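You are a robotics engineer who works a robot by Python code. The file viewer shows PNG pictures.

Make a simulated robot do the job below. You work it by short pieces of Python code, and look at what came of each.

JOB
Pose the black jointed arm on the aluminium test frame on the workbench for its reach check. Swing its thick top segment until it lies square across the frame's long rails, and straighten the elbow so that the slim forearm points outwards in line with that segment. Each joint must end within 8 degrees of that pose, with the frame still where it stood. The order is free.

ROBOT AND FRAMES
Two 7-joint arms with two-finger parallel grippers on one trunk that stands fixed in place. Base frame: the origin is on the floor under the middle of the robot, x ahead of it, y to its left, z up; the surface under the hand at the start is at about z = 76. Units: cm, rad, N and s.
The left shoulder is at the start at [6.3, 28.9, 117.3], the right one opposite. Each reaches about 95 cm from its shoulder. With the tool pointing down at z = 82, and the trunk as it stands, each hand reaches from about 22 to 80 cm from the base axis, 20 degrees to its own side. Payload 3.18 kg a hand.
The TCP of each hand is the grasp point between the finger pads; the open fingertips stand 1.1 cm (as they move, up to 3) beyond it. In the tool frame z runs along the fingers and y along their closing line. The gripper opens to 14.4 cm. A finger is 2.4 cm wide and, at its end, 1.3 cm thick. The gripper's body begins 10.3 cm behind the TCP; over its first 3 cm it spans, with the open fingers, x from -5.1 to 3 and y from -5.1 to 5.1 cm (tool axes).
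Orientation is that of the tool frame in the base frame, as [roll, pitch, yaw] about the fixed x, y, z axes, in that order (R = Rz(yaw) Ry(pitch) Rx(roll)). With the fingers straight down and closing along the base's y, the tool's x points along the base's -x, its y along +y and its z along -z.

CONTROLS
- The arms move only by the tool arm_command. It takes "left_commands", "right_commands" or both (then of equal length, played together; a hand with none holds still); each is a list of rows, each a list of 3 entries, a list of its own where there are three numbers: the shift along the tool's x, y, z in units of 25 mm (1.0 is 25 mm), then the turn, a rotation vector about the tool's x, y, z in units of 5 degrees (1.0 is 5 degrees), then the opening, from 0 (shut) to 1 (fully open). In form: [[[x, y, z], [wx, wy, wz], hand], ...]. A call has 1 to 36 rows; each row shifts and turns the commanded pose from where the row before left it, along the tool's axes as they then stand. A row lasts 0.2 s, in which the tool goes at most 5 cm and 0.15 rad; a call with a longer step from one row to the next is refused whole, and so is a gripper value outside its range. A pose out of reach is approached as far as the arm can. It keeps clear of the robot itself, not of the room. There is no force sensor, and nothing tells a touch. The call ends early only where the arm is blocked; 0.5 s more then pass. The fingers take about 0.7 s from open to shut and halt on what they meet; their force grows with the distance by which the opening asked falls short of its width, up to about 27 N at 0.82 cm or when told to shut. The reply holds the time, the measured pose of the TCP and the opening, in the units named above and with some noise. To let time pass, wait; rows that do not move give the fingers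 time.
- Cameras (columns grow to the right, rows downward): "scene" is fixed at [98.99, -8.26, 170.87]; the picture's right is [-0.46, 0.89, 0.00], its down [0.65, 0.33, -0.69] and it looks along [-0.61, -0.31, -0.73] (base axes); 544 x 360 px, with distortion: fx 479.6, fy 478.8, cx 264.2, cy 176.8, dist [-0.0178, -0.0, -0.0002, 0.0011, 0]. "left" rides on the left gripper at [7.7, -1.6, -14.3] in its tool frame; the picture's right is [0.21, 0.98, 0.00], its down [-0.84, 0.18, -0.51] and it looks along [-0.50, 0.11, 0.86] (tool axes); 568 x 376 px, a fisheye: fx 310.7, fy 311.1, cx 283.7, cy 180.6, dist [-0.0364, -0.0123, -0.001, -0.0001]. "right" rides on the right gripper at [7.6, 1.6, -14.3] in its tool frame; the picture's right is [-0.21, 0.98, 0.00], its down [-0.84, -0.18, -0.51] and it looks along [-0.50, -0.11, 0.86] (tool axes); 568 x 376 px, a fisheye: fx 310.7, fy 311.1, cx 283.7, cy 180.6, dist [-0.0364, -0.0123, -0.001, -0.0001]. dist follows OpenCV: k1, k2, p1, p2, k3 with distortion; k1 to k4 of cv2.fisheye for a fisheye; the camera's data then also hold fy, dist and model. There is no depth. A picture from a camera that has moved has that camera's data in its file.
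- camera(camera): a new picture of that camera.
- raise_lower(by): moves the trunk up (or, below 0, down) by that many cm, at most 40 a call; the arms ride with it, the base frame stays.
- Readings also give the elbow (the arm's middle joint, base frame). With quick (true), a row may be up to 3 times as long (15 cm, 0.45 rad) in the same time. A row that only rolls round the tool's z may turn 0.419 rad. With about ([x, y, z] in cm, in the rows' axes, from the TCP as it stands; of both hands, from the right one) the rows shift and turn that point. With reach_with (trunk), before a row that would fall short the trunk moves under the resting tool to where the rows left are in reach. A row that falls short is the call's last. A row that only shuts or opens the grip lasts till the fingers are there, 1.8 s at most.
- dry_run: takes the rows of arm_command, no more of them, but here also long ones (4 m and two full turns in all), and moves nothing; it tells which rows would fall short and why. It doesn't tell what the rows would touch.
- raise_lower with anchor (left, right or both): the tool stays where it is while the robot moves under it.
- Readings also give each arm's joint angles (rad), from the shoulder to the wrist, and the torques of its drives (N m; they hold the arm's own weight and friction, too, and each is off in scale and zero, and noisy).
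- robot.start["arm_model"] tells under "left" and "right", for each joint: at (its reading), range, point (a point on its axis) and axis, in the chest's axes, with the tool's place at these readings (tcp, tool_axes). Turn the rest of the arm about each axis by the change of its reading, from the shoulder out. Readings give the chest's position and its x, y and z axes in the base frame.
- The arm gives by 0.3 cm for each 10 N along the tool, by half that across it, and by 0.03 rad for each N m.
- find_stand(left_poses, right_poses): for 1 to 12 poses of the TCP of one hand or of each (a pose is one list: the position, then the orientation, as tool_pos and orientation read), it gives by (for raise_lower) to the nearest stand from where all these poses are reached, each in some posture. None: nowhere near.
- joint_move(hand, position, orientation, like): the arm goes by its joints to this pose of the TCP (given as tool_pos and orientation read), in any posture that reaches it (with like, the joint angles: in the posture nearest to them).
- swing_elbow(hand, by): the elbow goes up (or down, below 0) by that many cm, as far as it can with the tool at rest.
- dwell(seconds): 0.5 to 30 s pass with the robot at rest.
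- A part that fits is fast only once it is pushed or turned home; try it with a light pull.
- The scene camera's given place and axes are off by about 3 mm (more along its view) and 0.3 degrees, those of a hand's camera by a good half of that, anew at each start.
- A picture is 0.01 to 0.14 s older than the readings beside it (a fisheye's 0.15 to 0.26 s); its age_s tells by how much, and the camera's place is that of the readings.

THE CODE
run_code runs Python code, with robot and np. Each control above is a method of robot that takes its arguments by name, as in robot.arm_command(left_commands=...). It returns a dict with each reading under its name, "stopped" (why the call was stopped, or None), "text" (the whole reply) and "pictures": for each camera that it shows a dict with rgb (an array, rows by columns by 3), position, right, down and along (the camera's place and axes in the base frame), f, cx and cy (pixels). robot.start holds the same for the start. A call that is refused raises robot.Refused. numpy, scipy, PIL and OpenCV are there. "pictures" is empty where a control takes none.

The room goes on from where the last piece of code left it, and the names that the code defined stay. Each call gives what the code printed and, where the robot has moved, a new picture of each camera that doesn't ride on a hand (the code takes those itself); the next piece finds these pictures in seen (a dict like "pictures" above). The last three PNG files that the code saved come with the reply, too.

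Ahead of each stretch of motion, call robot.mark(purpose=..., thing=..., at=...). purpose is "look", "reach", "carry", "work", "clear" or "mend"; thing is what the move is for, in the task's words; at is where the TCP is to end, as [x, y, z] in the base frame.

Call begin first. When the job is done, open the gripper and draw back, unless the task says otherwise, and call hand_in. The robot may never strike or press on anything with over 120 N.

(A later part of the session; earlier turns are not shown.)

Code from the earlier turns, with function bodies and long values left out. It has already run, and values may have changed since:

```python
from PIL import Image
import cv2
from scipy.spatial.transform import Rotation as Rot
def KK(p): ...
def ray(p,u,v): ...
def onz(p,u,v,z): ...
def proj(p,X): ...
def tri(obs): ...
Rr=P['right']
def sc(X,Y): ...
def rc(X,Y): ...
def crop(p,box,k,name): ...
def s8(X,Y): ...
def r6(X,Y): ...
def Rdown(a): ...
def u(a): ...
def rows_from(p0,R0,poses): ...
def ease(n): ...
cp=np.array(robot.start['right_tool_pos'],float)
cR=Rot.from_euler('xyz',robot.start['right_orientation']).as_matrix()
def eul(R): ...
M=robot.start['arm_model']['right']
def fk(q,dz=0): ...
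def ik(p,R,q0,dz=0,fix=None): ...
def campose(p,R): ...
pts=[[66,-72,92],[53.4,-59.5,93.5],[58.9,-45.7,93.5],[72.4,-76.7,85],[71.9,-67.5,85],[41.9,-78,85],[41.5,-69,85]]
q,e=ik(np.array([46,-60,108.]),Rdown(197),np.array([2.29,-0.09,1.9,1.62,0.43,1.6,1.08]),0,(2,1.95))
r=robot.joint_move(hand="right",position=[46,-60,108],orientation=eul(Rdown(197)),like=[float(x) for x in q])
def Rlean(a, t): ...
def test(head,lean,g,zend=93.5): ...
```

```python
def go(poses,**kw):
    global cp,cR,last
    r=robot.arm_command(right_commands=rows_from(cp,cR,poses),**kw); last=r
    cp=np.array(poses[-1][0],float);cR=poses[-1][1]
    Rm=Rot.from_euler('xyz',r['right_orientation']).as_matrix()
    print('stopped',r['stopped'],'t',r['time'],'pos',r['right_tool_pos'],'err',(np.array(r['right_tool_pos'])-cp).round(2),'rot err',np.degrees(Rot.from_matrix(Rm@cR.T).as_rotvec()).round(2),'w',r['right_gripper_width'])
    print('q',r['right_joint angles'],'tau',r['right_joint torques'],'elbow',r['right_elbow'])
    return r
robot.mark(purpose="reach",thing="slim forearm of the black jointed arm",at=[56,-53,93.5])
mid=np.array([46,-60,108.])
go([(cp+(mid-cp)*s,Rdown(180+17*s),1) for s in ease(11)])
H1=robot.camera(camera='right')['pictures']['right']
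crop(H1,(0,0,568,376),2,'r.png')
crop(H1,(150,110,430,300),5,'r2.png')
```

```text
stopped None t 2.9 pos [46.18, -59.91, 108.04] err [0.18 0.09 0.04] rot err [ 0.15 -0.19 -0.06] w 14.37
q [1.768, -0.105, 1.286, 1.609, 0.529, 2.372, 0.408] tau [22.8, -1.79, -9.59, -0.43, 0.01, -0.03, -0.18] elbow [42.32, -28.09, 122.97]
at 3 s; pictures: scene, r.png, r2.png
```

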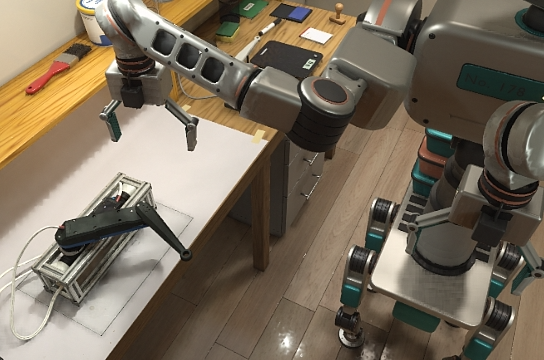

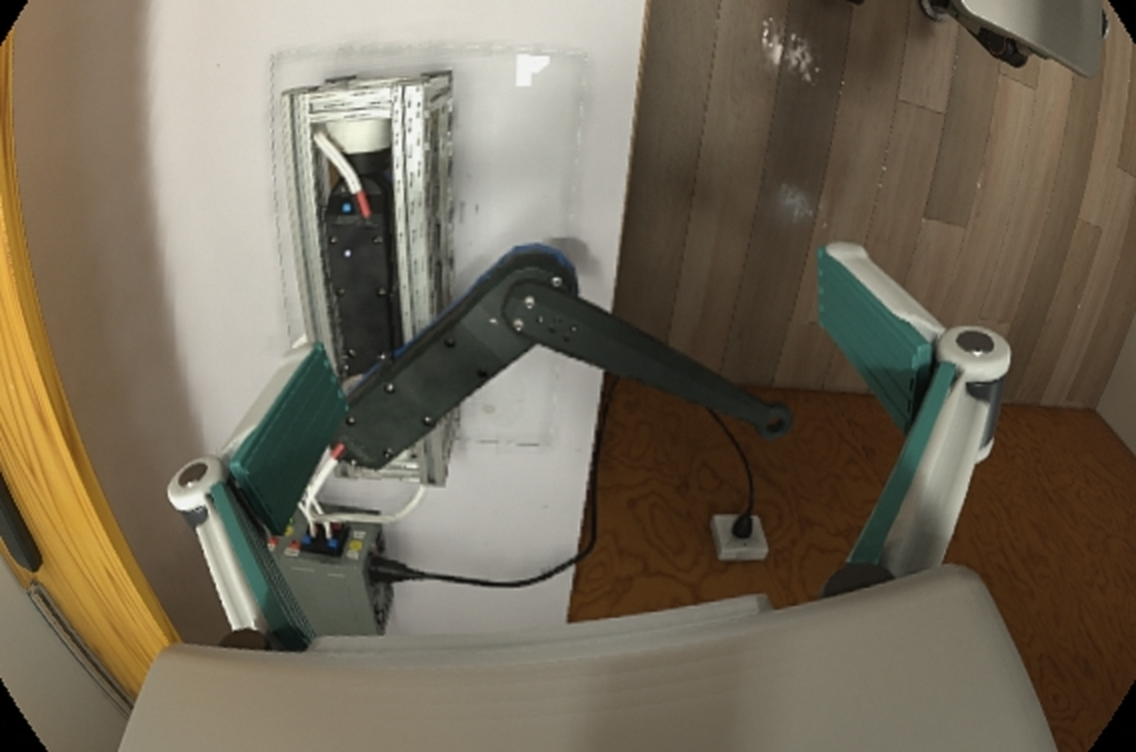

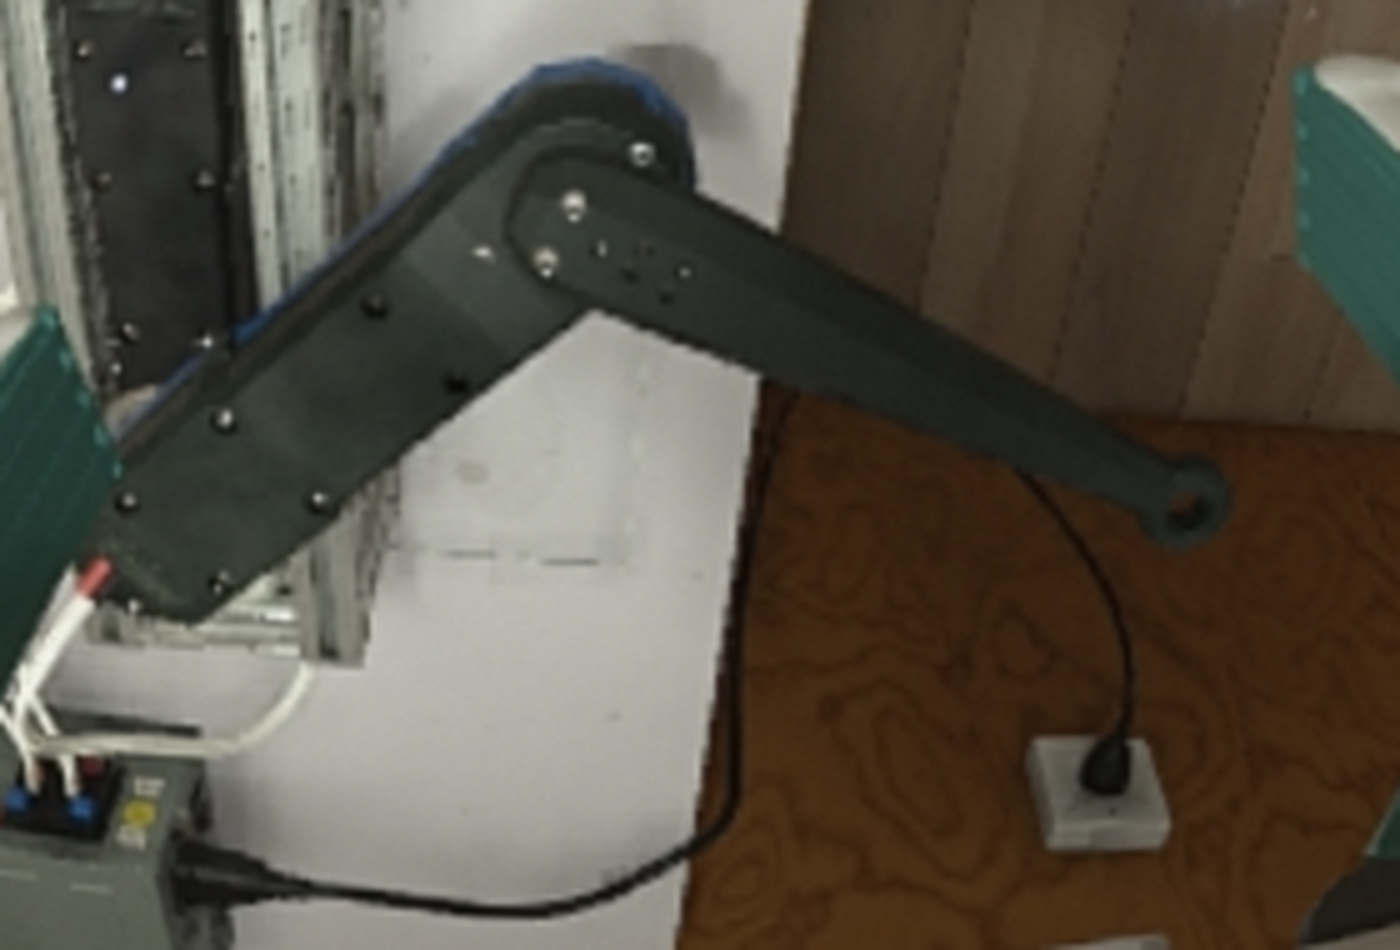

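```python
def avg(cam,n=6):
    ps=[robot.camera(camera=cam)['pictures'][cam] for _ in range(n)]
    p=dict(ps[-1]);p['rgb']=np.mean([q['rgb'] for q in ps],0).round().astype(np.uint8)
    for k in('position','right','down','along'):p[k]=np.mean([q[k] for q in ps],0)
    return p
H1=avg('right');S1=avg('scene')
def h5(X,Y): return (H1,150+(X+.5)/5-.5,110+(Y+.5)/5-.5)
F=dict(s1=[s8(272,325),h5(126,501)],s2=[s8(283,418),h5(220,583)],s3=[s8(430,288),h5(224,419)],s4=[s8(440,378),h5(318,501)],
 s5=[s8(627,248),h5(374,306)],s6=[s8(638,320),h5(456,384)],s7=[s8(733,245),h5(483,253),r6(802,760)],s8=[h5(642,153),r6(918,665)],
 f1=[s8(787,202),h5(546,261)],f2=[s8(829,175),h5(573,205),r6(885,745)],ring=[s8(1170,585),h5(1186,497)],rear=[s8(154,453),h5(134,606)],
 inn=[s8(519,215),h5(119,83),r6(417,638)])
X={}
for k,o in F.items(): X[k],e=tri(o);print(k,X[k],e)
print('hand only', tri([h5(119,83),r6(417,638)]),tri([h5(483,253),r6(802,760)]),tri([h5(573,205),r6(885,745)]))
def top(p,z,name=None,x0=38,x1=78,y0=-82,y1=-36,k=24,gam=0.6,marks=()):
    xs=np.arange(x0,x1,1/k);ys=np.arange(y0,y1,1/k)
    Y,Xx=np.meshgrid(ys,xs)
    q=proj(p,np.stack([Xx.ravel(),Y.ravel(),np.full(Xx.size,z)],1)).astype(np.float32).reshape(*Xx.shape,2)
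    im=cv2.remap(p['rgb'],q[...,0],q[...,1],cv2.INTER_CUBIC)
    im=(255*(im/255.)**gam).astype(np.uint8).copy()
    for x in range(int(np.ceil(x0/2))*2,x1,2):
        cv2.line(im,(0,int((x-x0)*k)),(12,int((x-x0)*k)),(255,0,0),1);cv2.putText(im,str(x),(14,int((x-x0)*k)+4),0,.4,(255,0,0))
    for y in range(int(np.ceil(y0/2))*2,y1,2):
        cv2.line(im,(int((y-y0)*k),0),(int((y-y0)*k),12),(255,0,0),1);cv2.putText(im,str(y),(int((y-y0)*k)-14,24),0,.4,(255,0,0))
    for m in marks: cv2.drawMarker(im,(int(round((m[1]-y0)*k)),int(round((m[0]-x0)*k))),(255,255,0),cv2.MARKER_CROSS,12,1)
    if name:Image.fromarray(im).save(name)
    return im
top(H1,93.2,'t1.png',x0=46,x1=72,y0=-78,y1=-40,k=34);top(H1,85,'t2.png');top(S1,85,'t3.png')
```

```text
s1 [ 61.92 -72.34  91.78] [0.2, 0.2]
s2 [ 64.18 -69.93  91.9 ] [0.25, 0.25]
s3 [ 59.1  -69.45  91.83] [0.22, 0.22]
s4 [ 61.31 -67.2   91.83] [0.21, 0.21]
s5 [ 55.66 -65.67  91.84] [0.24, 0.24]
s6 [ 57.52 -63.76  91.94] [0.22, 0.22]
s7 [ 54.25 -63.34  91.76] [0.3, 0.1, 0.2]
s8 [ 51.85 -60.1   91.27] [0.01, 0.01]
f1 [ 53.38 -61.74  93.43] [0.24, 0.24]
f2 [ 52.12 -61.36  93.43] [0.28, 0.11, 0.16]
ring [ 58.69 -46.15  92.96] [0.15, 0.15]
rear [ 66.15 -72.85  90.97] [0.24, 0.24]
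inn [ 52.89 -73.65  85.94] [0.36, 0.18, 0.2]
hand only (array([ 53.09, -73.85,  85.83]), [0.02, 0.02]) (array([ 54.29, -63.47,  91.85]), [0.05, 0.05]) (array([ 52.18, -61.48,  93.48]), [0.02, 0.02])
at 3 s; pictures: t1.png, t2.png, t3.png
```

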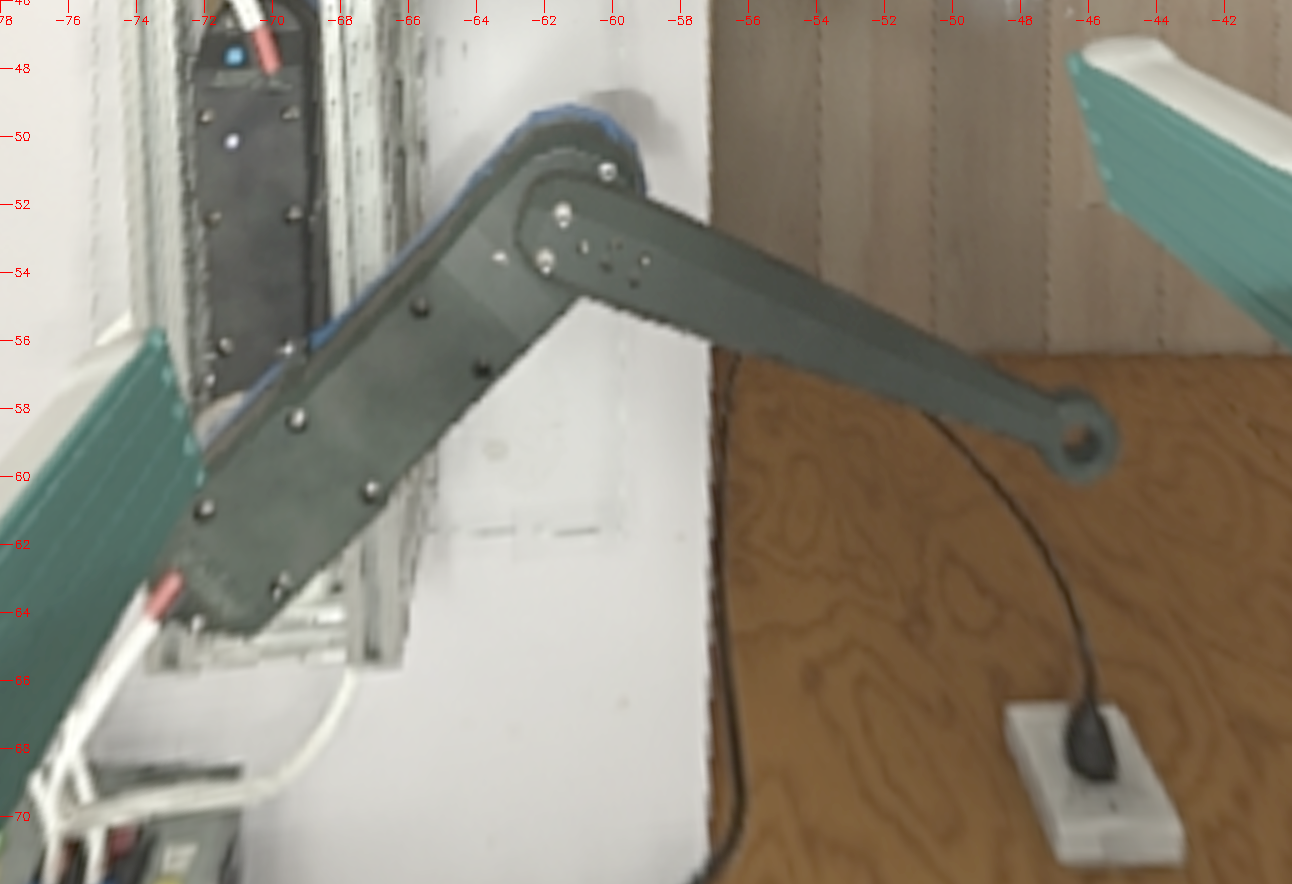

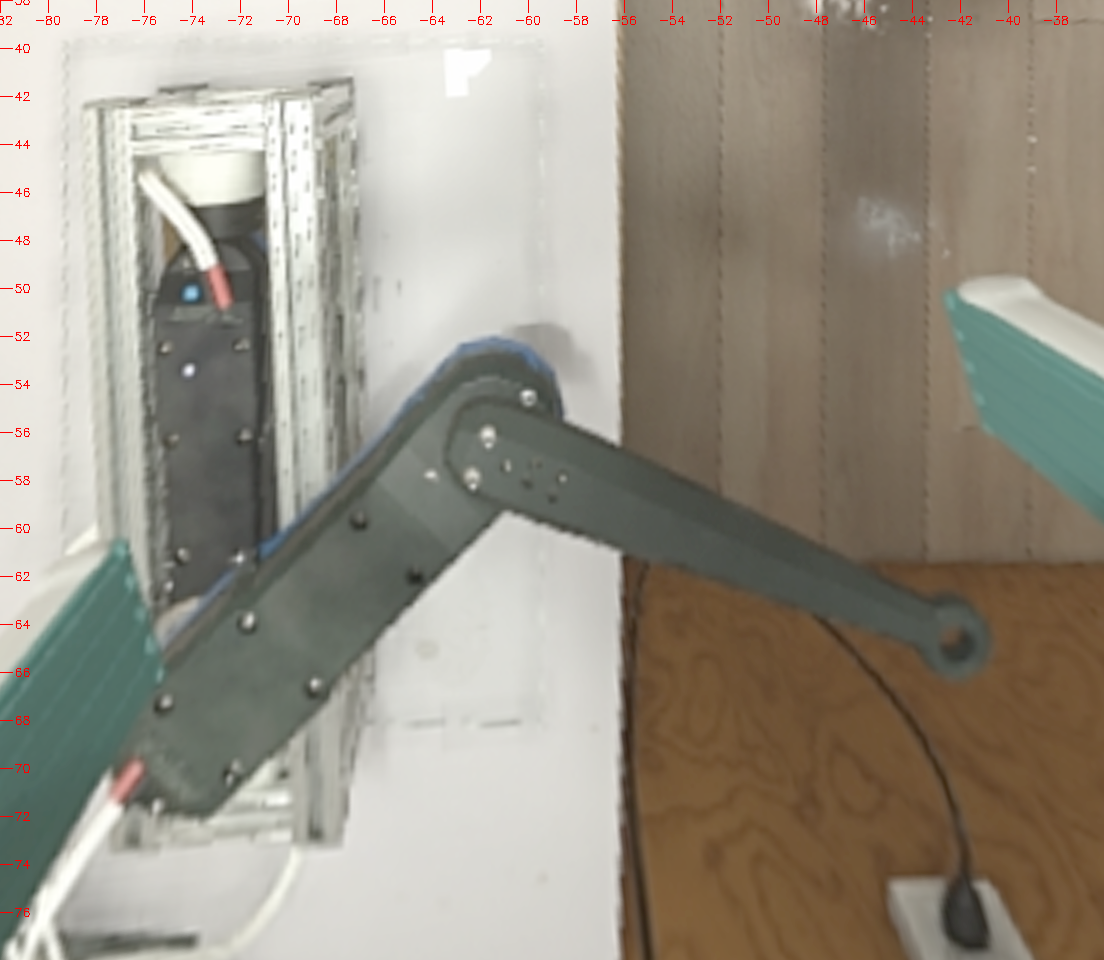

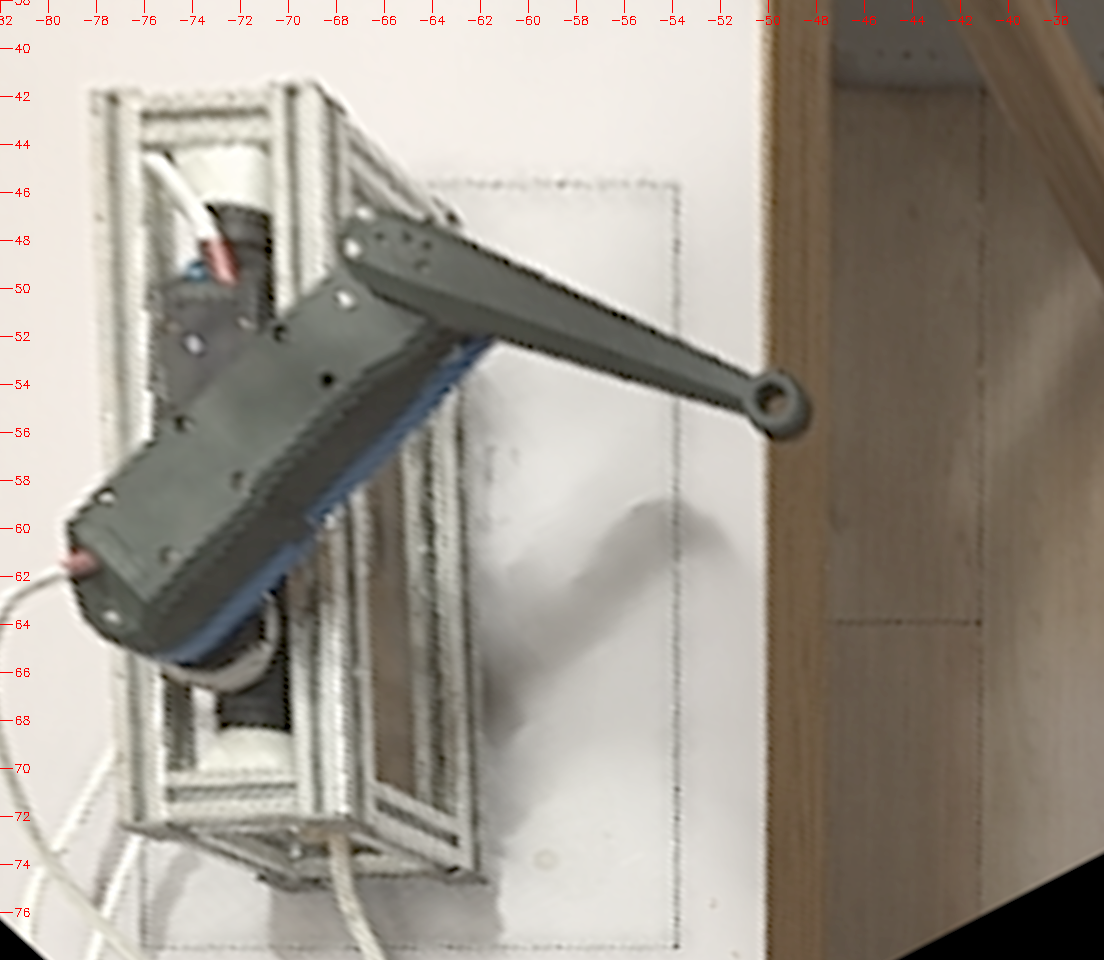

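```python
PIV=np.array([64.38,-72.45]);L1=16.03;th1=135.0;th2=68.7;A=7.0;ZG=92.8;LEAN=15
def grip_pose(t1,t2,back=0):
    R=Rlean(t2+180,LEAN);p=np.r_[PIV+L1*u(t1)+A*u(t2),ZG]-back*R[:,2];return p,R
pre,Rp=grip_pose(th1,th2,9);print(pre,grip_pose(th1,th2)[0],grip_pose(92.5,92.5)[0])
leg=[(cp+(pre-cp)*s,Rlean(197+(th2+180-197)*s,LEAN*s),1-0.6*min(1,s*1.2)) for s in ease(12)]
rest=[(*grip_pose(th1,th2,b),.4) for b in (6,3,0)]+[(*grip_pose(th1+(92.5-th1)*s,th2+(96-th2)*s),0) for s in np.linspace(0,1,13)[1:]]+[(*grip_pose(92.5,92.5,b),.4) for b in (0,4,8,12)]
d=robot.dry_run(right_commands=rows_from(cp,cR,leg+rest))['text'];print(d)
if 'every row' in d:
    go(leg)
    H2=avg('right',4);crop(H2,(0,0,568,376),2,'r.png')
    top(H2,93.3,'t1.png',x0=46,x1=66,y0=-66,y1=-40,k=40,marks=[PIV+L1*u(th1)+a*u(th2) for a in (0,4,7,10,13,16)])
```

```text
[ 54.74168988 -56.76349461 101.49333244] [ 55.58783691 -54.5932397   92.8       ] [ 63.37544551 -49.44191946  92.8       ]
every row is in reach
stopped None t 5.7 pos [54.82, -56.73, 101.35] err [ 0.08  0.03 -0.14] rot err [-0.08  0.07 -0.13] w 5.74
q [1.841, -0.035, 1.611, 1.381, 0.7, 2.25, -0.188] tau [24.46, -3.34, -9.17, -1.75, 0.18, 0.3, -0.13] elbow [42.0, -30.84, 124.69]
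at 6 s; pictures: scene, r.png, t1.png
```

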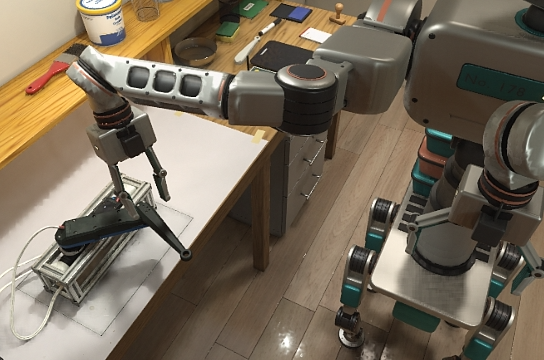

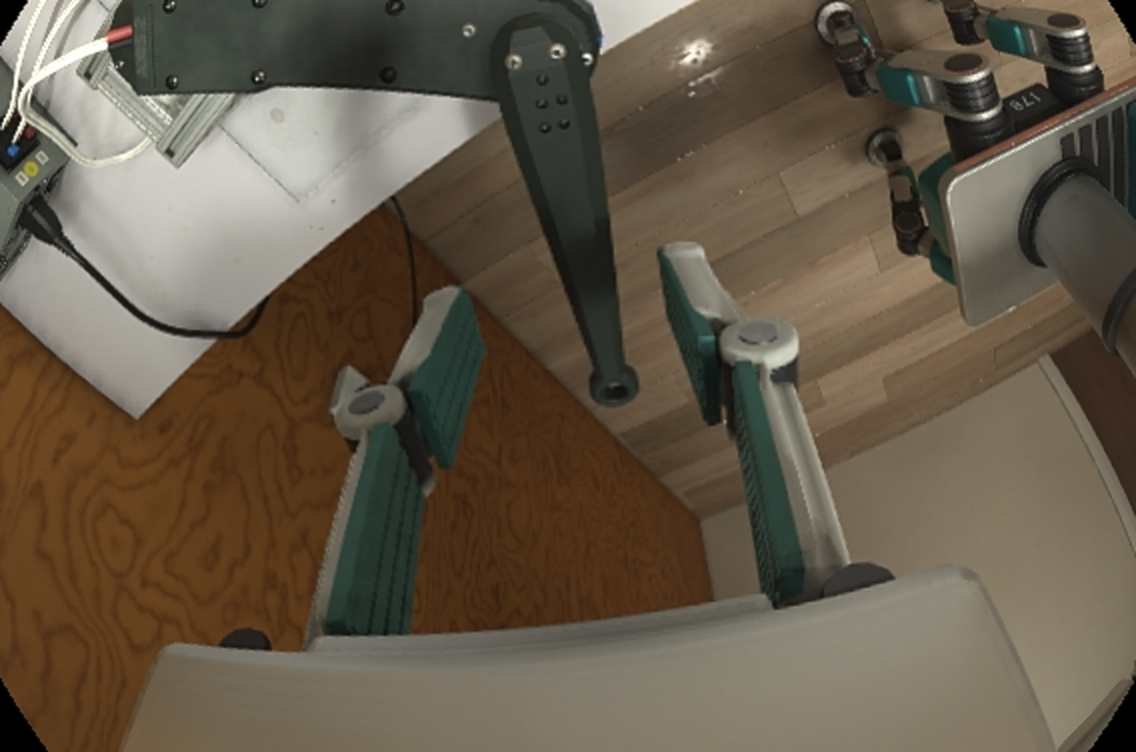

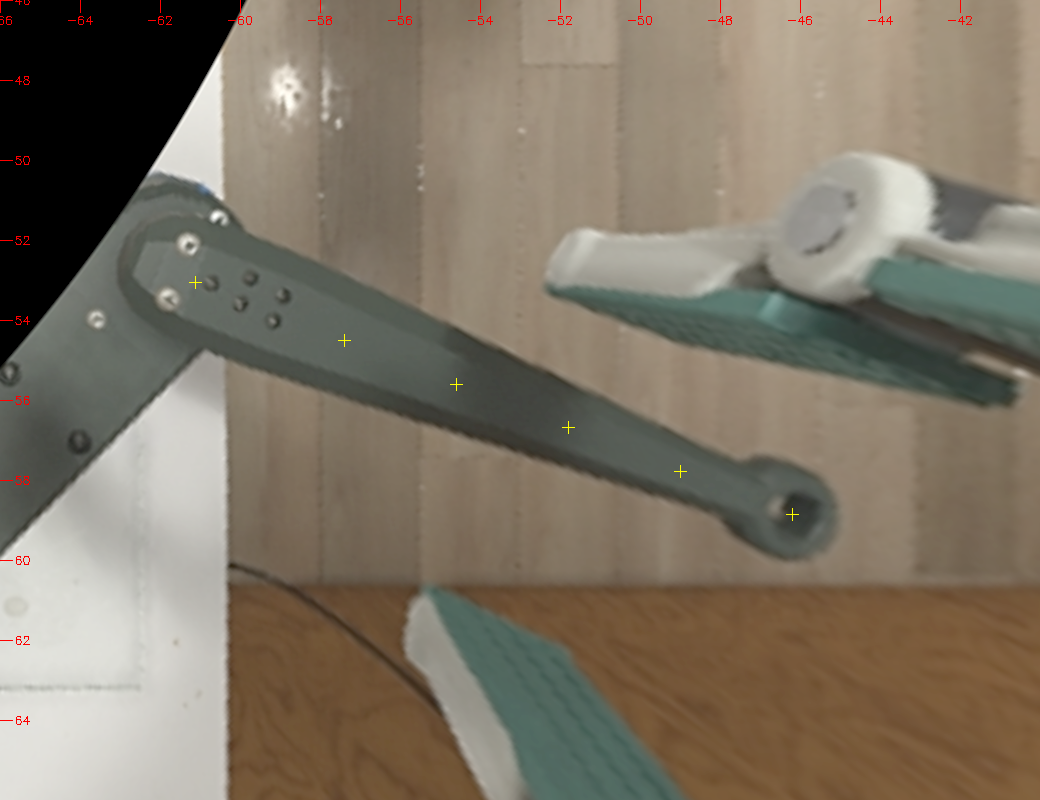

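```python
poses=[(*grip_pose(th1,th2,9*(1-s)),.4) for s in ease(7)]
poses+=[(*grip_pose(th1,th2),g) for g in (.3,.22,.15,.1)]
go(poses)
H3=avg('right',4);crop(H3,(0,0,568,376),2,'r.png')
S3=avg('scene',4);crop(S3,(0,150,230,360),5,'s.png')
```

```text
stopped None t 9.0 pos [55.68, -54.54, 92.76] err [ 0.09  0.05 -0.04] rot err [-0.   -0.03 -0.15] w 2.61
q [1.665, -0.093, 1.634, 1.44, 0.929, 2.15, -0.136] tau [26.43, -2.05, -10.21, 0.12, 0.5, 0.01, -0.42] elbow [42.77, -28.46, 118.87]
at 9 s; pictures: scene, r.png, s.png
```

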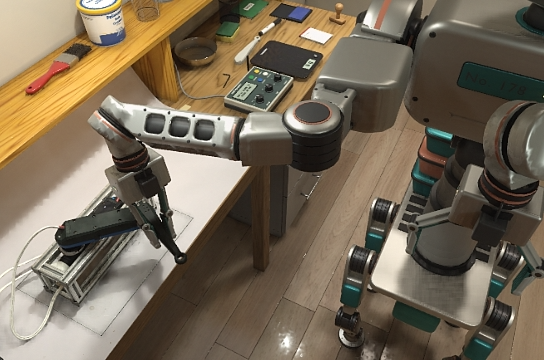

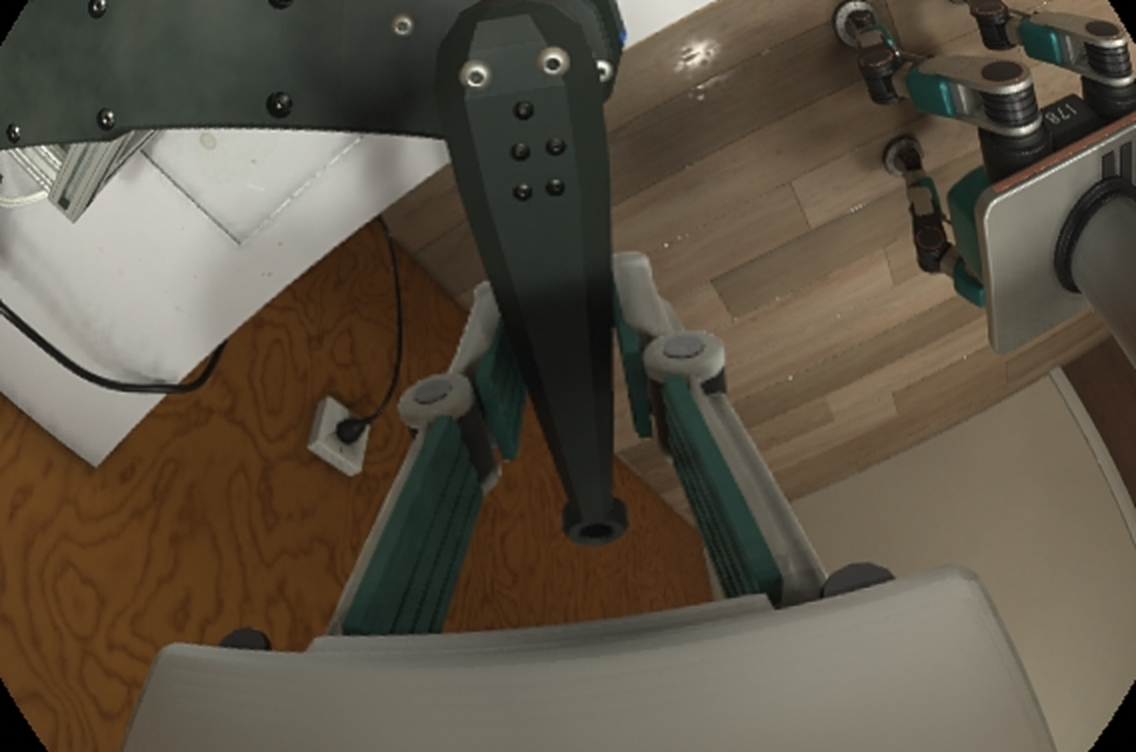

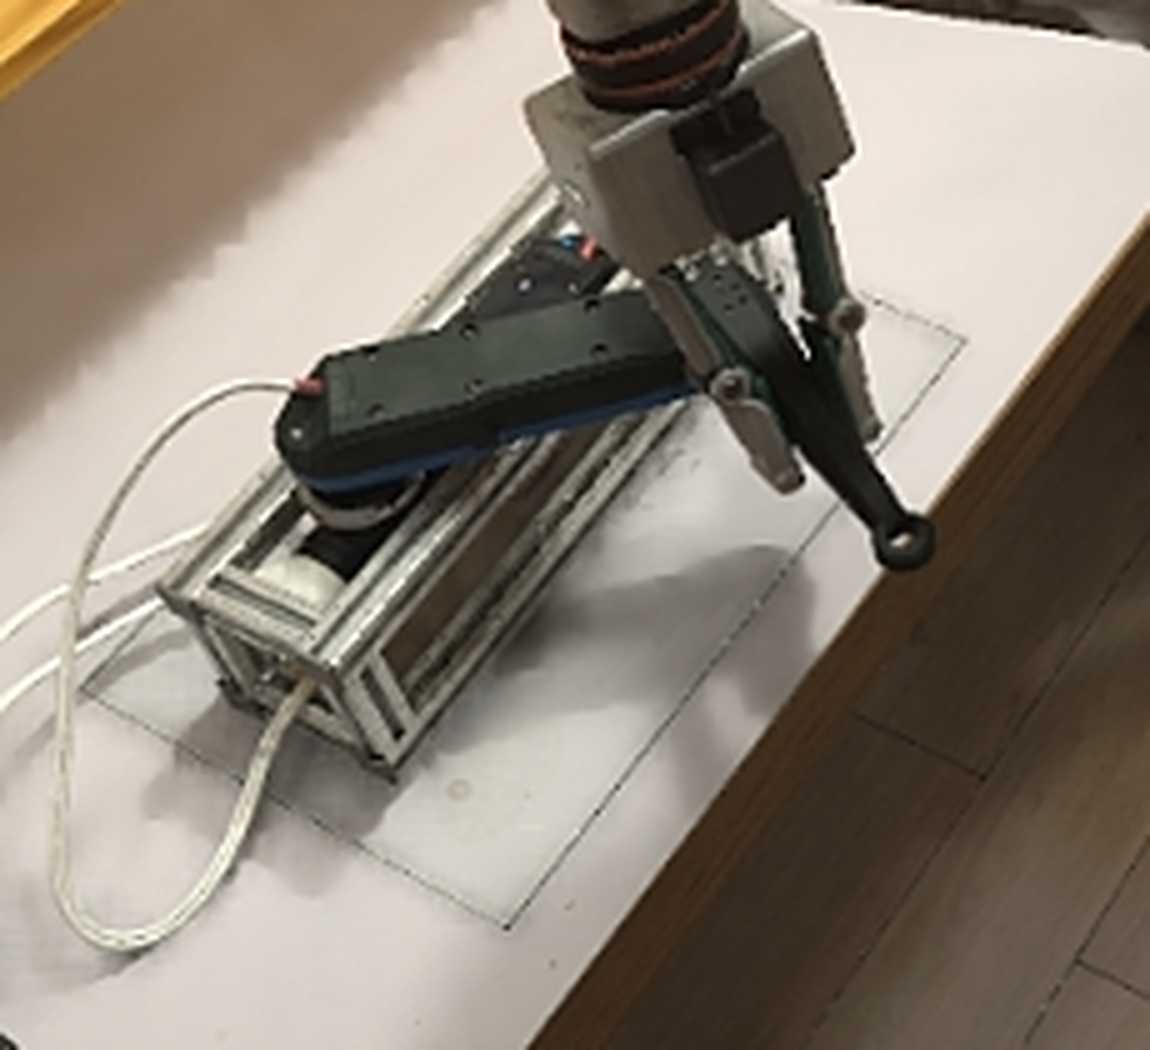

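```python
E=PIV+L1*u(th1)
a=top(H3,93.3,None,x0=46,x1=66,y0=-66,y1=-40,k=40,marks=[E+a*u(th2) for a in (0,4,7,10,13,16)]);Image.fromarray(a).save('t1.png')
def h2(p,X,Y): return (p,(X+.5)/2-.5,(Y+.5)/2-.5)
for n,(A2,A3) in dict(f1=((514,62),(476,75)),f2=((557,51),(553,62)),h0=((542,79),(523,110)),h3=((545,127),(522,191)),h4=((564,124),(555,187)),ring=((614,388),(595,527))).items():
    print(n,onz(*h2(H2,*A2),93.4).round(2),onz(*h2(H3,*A3),93.4).round(2))
for n,(A2,A3) in dict(s7=((468,30),(402,25)),s6=((388,74),(280,104)),s4=((259,77),(106,119)),s2=((172,81),(13,132))).items():
    print(n,onz(*h2(H2,*A2),91.85).round(2),onz(*h2(H3,*A3),91.85).round(2))
print(onz(*sc(932,517),93).round(2),onz(*sc(905,540),93).round(2))
print(proj(H3,[cp])*2)
```

```text
f1 [ 53.44 -61.81  93.4 ] [ 53.14 -61.85  93.4 ]
f2 [ 52.08 -61.33  93.4 ] [ 51.86 -61.24  93.4 ]
h0 [ 53.05 -60.77  93.4 ] [ 52.86 -60.75  93.4 ]
h3 [ 53.97 -59.22  93.4 ] [ 53.92 -59.29  93.4 ]
h4 [ 53.38 -58.95  93.4 ] [ 53.32 -58.98  93.4 ]
ring [ 58.73 -46.47  93.4 ] [ 59.67 -47.02  93.4 ]
s7 [ 54.3  -63.39  91.85] [ 54.05 -63.38  91.85]
s6 [ 57.57 -63.85  91.85] [ 57.36 -63.86  91.85]
s4 [ 61.41 -67.22  91.85] [ 61.24 -67.29  91.85]
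s2 [ 64.32 -70.    91.85] [ 64.17 -70.08  91.85]
[ 58.67 -45.93  93.  ] [ 60.04 -46.27  93.  ]
[[575.64458621 341.97627801]]
at 9 s; pictures: t1.png
```

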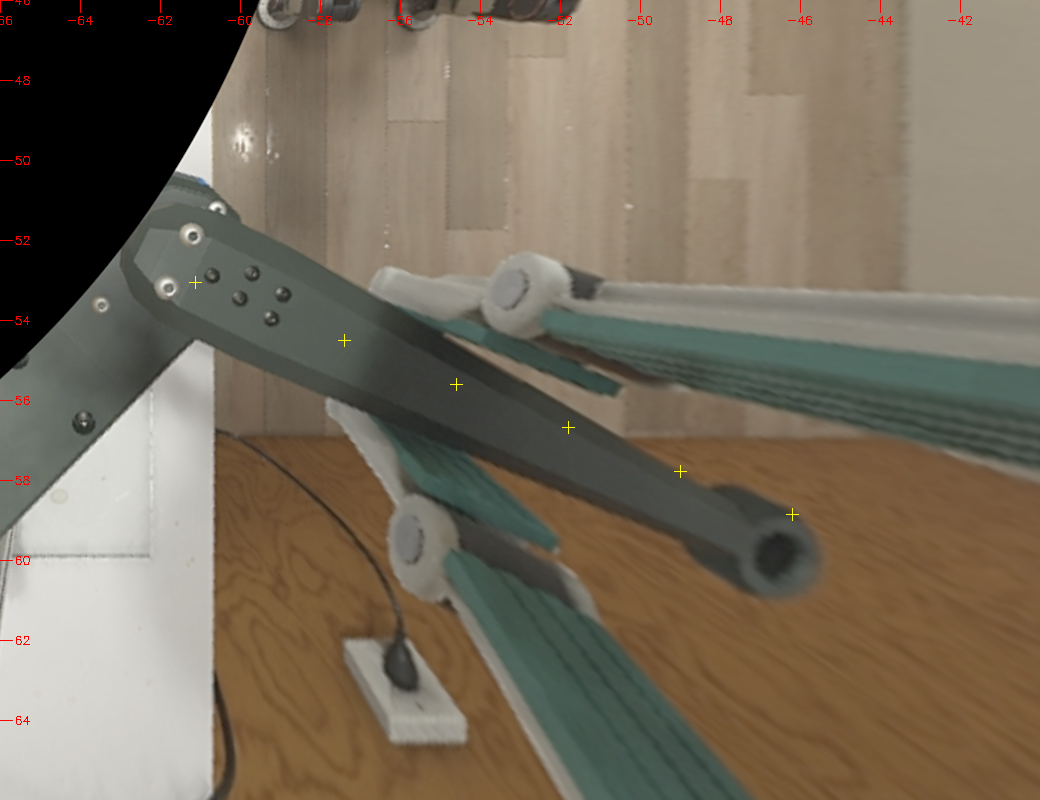

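```python
E0=np.array([52.45,-61.15]);T10=135.3;T20=63.6;L1=16.0
PIV=E0-L1*u(T10);p_g=cp.copy();R_g=cR.copy();print(PIV)
def held(t1,t2):
    Z=Rot.from_euler('z',t2-T20,degrees=True).as_matrix()
    return np.r_[PIV+L1*u(t1),0]+Z@(p_g-np.r_[E0,0]),Z@R_g
def path(s): return held(T10+(92.5-T10)*s,T20+(92.5-T20)*s)
print(path(1)[0])
print(robot.dry_run(right_commands=rows_from(cp,cR,[(*path(s),.1) for s in np.linspace(0,1.1,23)[1:]]))['text'])
robot.mark(purpose="work",thing="thick top segment and slim forearm of the black jointed arm",at=[float(x) for x in path(1)[0]])
go([(*path(.5*s),.1) for s in ease(12)])
H4=avg('right',4);crop(H4,(0,0,568,376),2,'r.png')
S4=avg('scene',4);crop(S4,(0,150,230,360),5,'s.png')
def shift(A,B,pts,h=7):
    a=cv2.cvtColor(A['rgb'],cv2.COLOR_RGB2GRAY).astype(np.float32);b=cv2.cvtColor(B['rgb'],cv2.COLOR_RGB2GRAY).astype(np.float32)
    for x,y in pts:
        t=cv2.resize(a[y-h:y+h+1,x-h:x+h+1],None,fx=8,fy=8,interpolation=cv2.INTER_CUBIC);m=6
        s=cv2.resize(b[y-h-m:y+h+m+1,x-h-m:x+h+m+1],None,fx=8,fy=8,interpolation=cv2.INTER_CUBIC)
        c=cv2.matchTemplate(s,t,cv2.TM_CCOEFF_NORMED);j,i=np.unravel_index(c.argmax(),c.shape);print((x,y),'shift px',i/8-m,j/8-m,round(float(c.max()),2))
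FP=[(36,268),(77,300),(66,282),(120,177),(146,187),(101,333)]
shift(S1,S4,FP)
```

```text
[ 63.82279158 -72.40431524]
[ 62.70317955 -49.16287135  92.8       ]
every row is in reach
stopped None t 11.6 pos [58.72, -50.67, 92.62] err [-0.02 -0.03 -0.18] rot err [ 0.03  0.14 -0.74] w 2.61
q [1.681, -0.136, 1.663, 1.335, 0.885, 2.145, -0.229] tau [28.18, -1.02, -10.23, -1.04, 0.22, -0.25, -0.43] elbow [42.79, -26.71, 119.14]
(36, 268) shift px 0.0 0.0 0.91
(77, 300) shift px -0.125 0.0 0.94
(66, 282) shift px -0.125 0.0 0.94
(120, 177) shift px 3.875 2.625 0.33
(146, 187) shift px 6.0 4.875 0.47
(101, 333) shift px 0.0 0.0 0.97
at 12 s; pictures: scene, r.png, s.png
```

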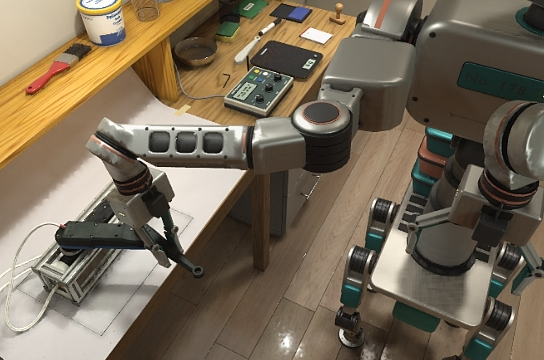

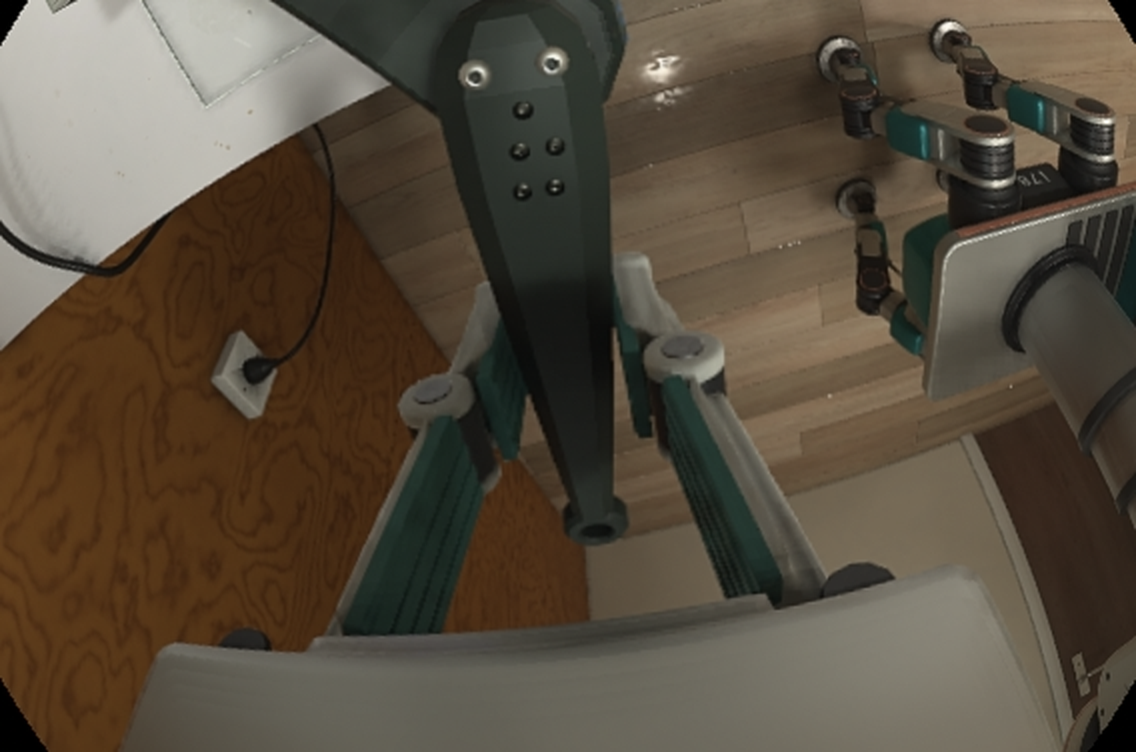

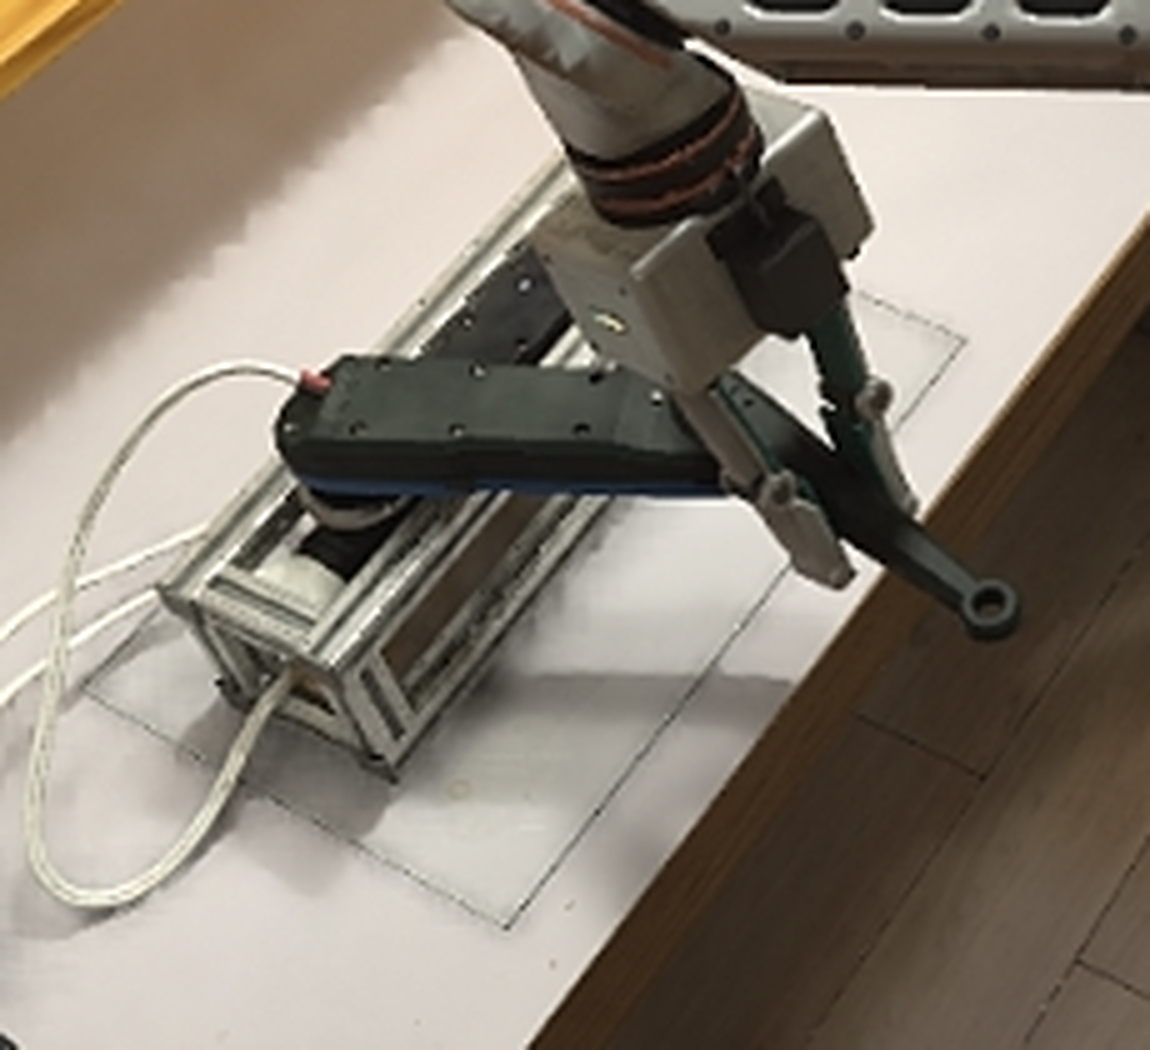

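```python
t1a,t2a=(T10+92.5)/2,(T20+92.5)/2
go([(*held(t1a+(92.5-t1a)*s,t2a+(93.1-t2a)*s),.1) for s in ease(12)])
H5=avg('right',4);crop(H5,(0,0,568,376),2,'r.png')
S5=avg('scene',6);crop(S5,(0,150,230,360),5,'s.png')
shift(S1,S5,FP)
top(S5,91.85,'t1.png',x0=52,x1=76,y0=-78,y1=-36,k=30)
```

```text
stopped None t 14.4 pos [62.71, -48.99, 92.67] err [ 0.08  0.18 -0.13] rot err [0.18 0.06 0.05] w 2.61
q [1.684, -0.079, 1.689, 1.077, 0.829, 2.155, -0.307] tau [29.72, 0.4, -8.84, -0.51, -0.17, -0.33, -0.31] elbow [42.25, -29.01, 118.97]
(36, 268) shift px -0.125 0.0 0.86
(77, 300) shift px -0.125 0.0 0.93
(66, 282) shift px -0.25 0.0 0.95
(120, 177) shift px -4.25 -1.125 0.35
(146, 187) shift px 1.75 5.75 0.47
(101, 333) shift px -0.125 0.0 0.74
at 14 s; pictures: scene, r.png, s.png, t1.png
```

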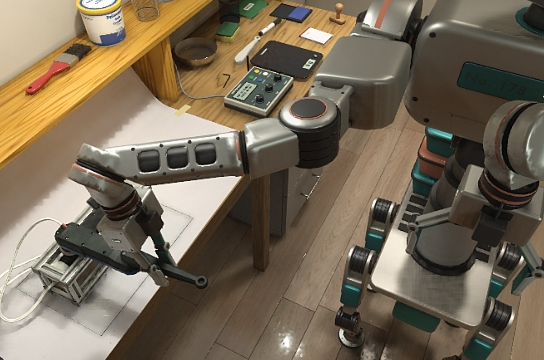

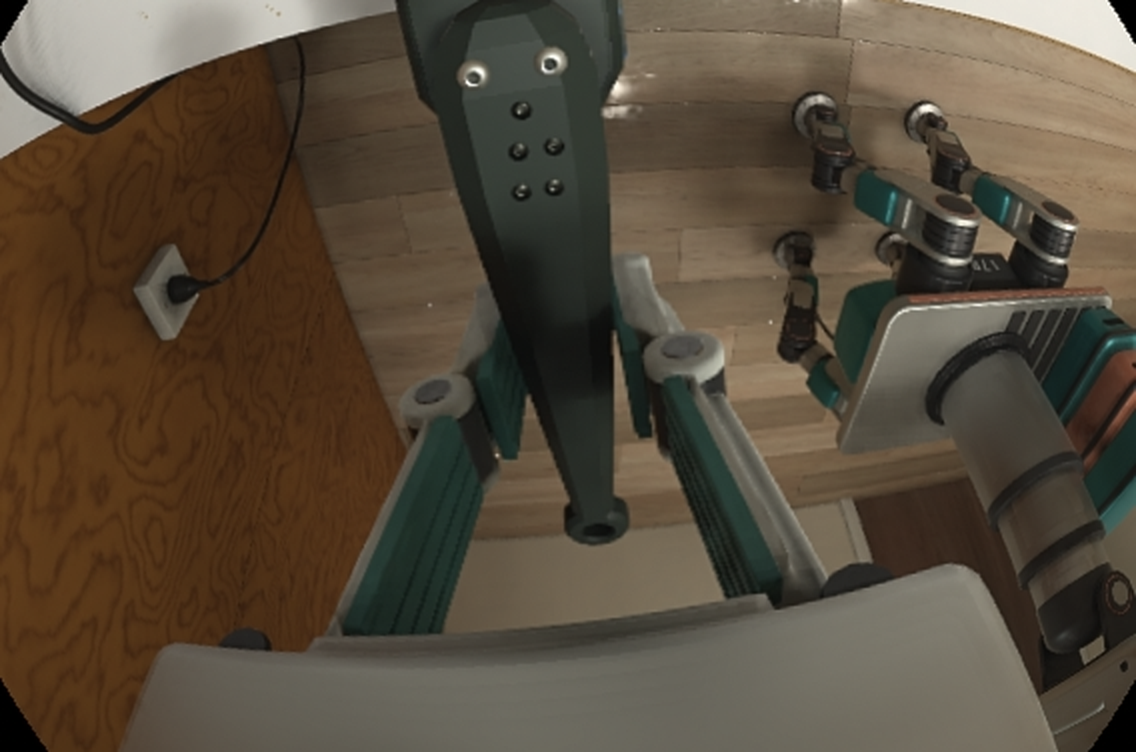

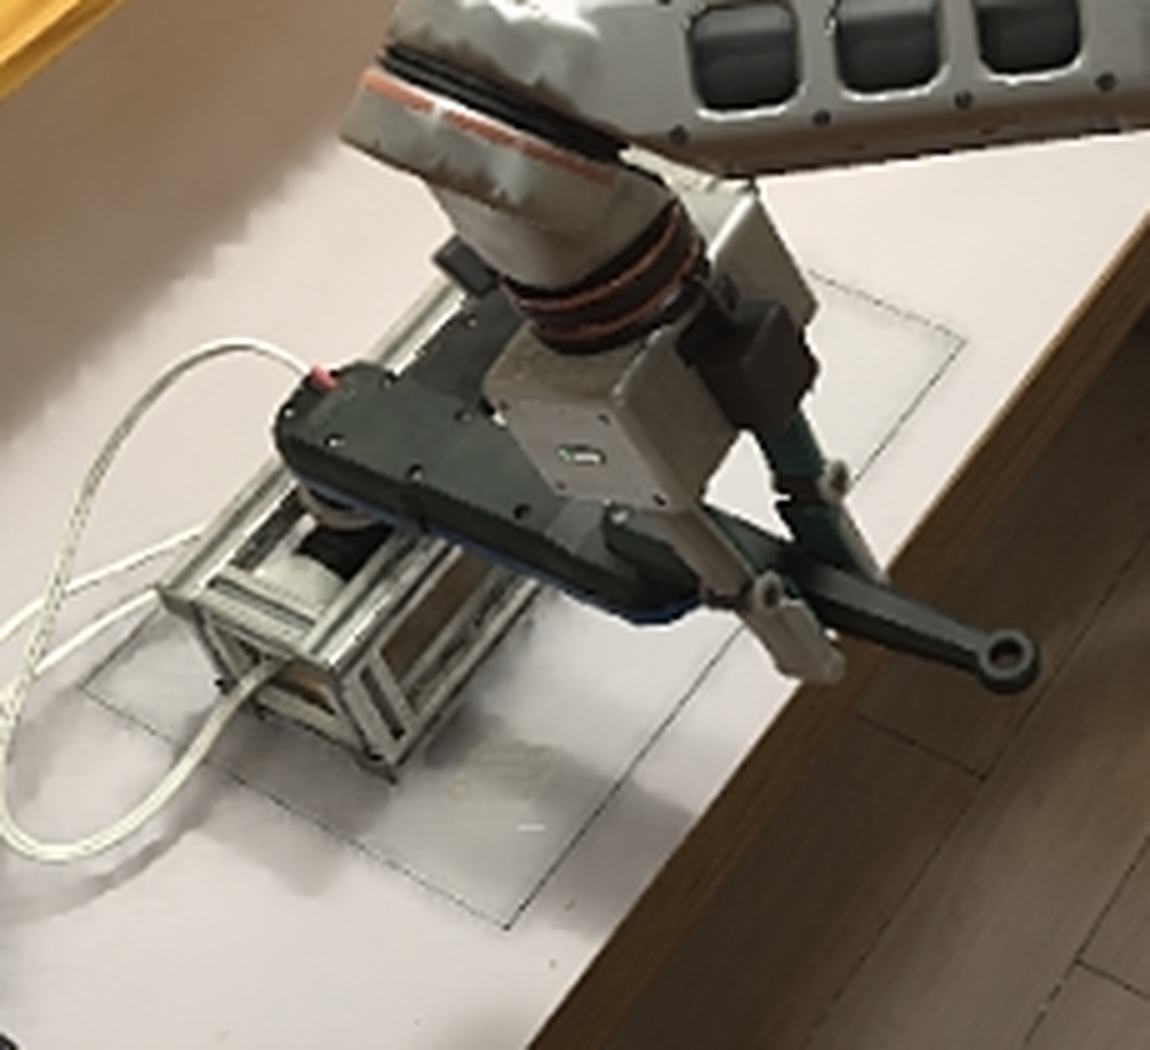

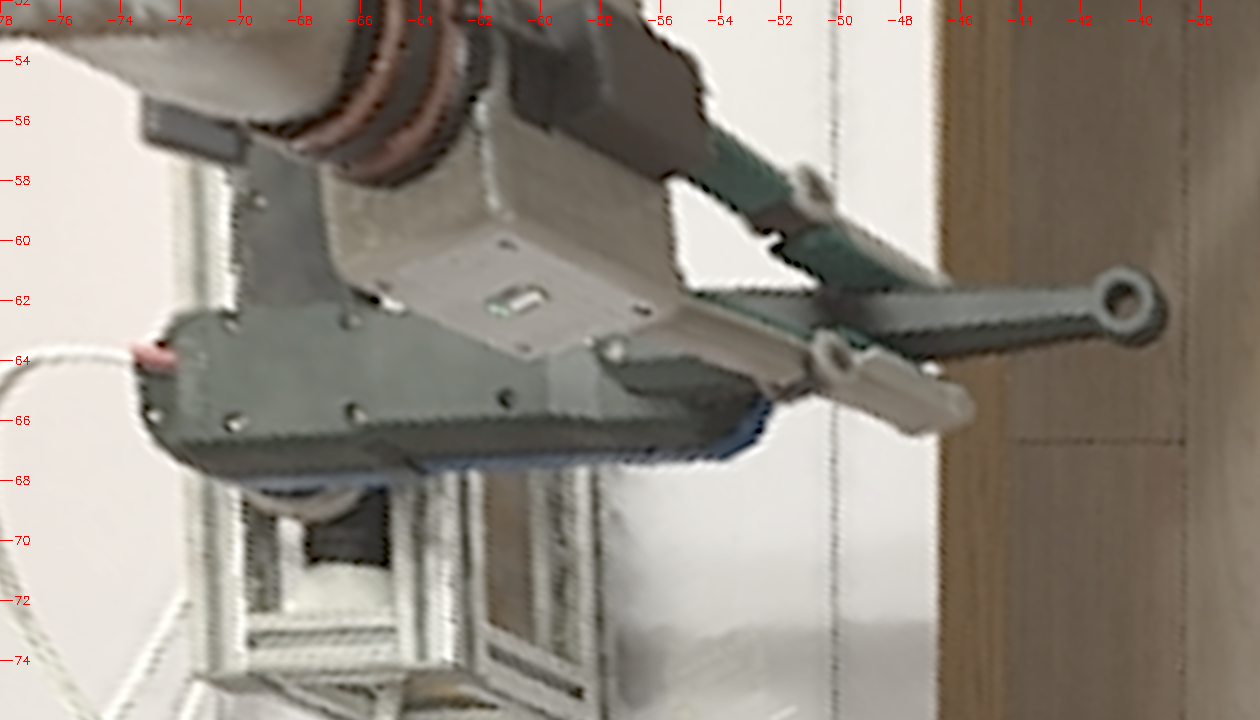

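```python
p0=cp.copy();R0=cR.copy()
end=p0-15*R0[:,2]
poses=[(p0,R0,g) for g in (.3,.42,.5)]+[(p0+(end-p0)*s,R0,.5+.5*s) for s in ease(9)]
d=robot.dry_run(right_commands=rows_from(cp,cR,poses))['text'];print(d)
if 'every row' in d:
    robot.mark(purpose="clear",thing="slim forearm of the black jointed arm",at=[float(x) for x in end])
    go(poses)
    H6=avg('right',4);S6=avg('scene',6)
    crop(S6,(0,150,230,360),5,'s.png');shift(S1,S6,FP)
    top(S6,91.85,'t1.png',x0=52,x1=76,y0=-78,y1=-36,k=30)
    top(H6,93.3,'t2.png',x0=52,x1=76,y0=-78,y1=-36,k=30)
```

```text
every row is in reach
stopped None t 17.7 pos [63.41, -52.97, 107.28] err [ 0.23  0.04 -0.01] rot err [-0.21 -0.06 -0.08] w 14.18
q [1.911, 0.098, 1.684, 0.784, 0.483, 2.426, -0.353] tau [27.64, -3.7, -6.18, -1.85, -0.01, 0.33, -0.22] elbow [40.98, -35.55, 127.08]
(36, 268) shift px -0.125 0.0 0.87
(77, 300) shift px -0.125 0.0 0.93
(66, 282) shift px -0.25 0.125 0.94
(120, 177) shift px 0.0 0.25 0.71
(146, 187) shift px 3.375 -6.0 0.41
(101, 333) shift px 0.0 0.0 0.76
at 18 s; pictures: scene, s.png, t1.png, t2.png
```

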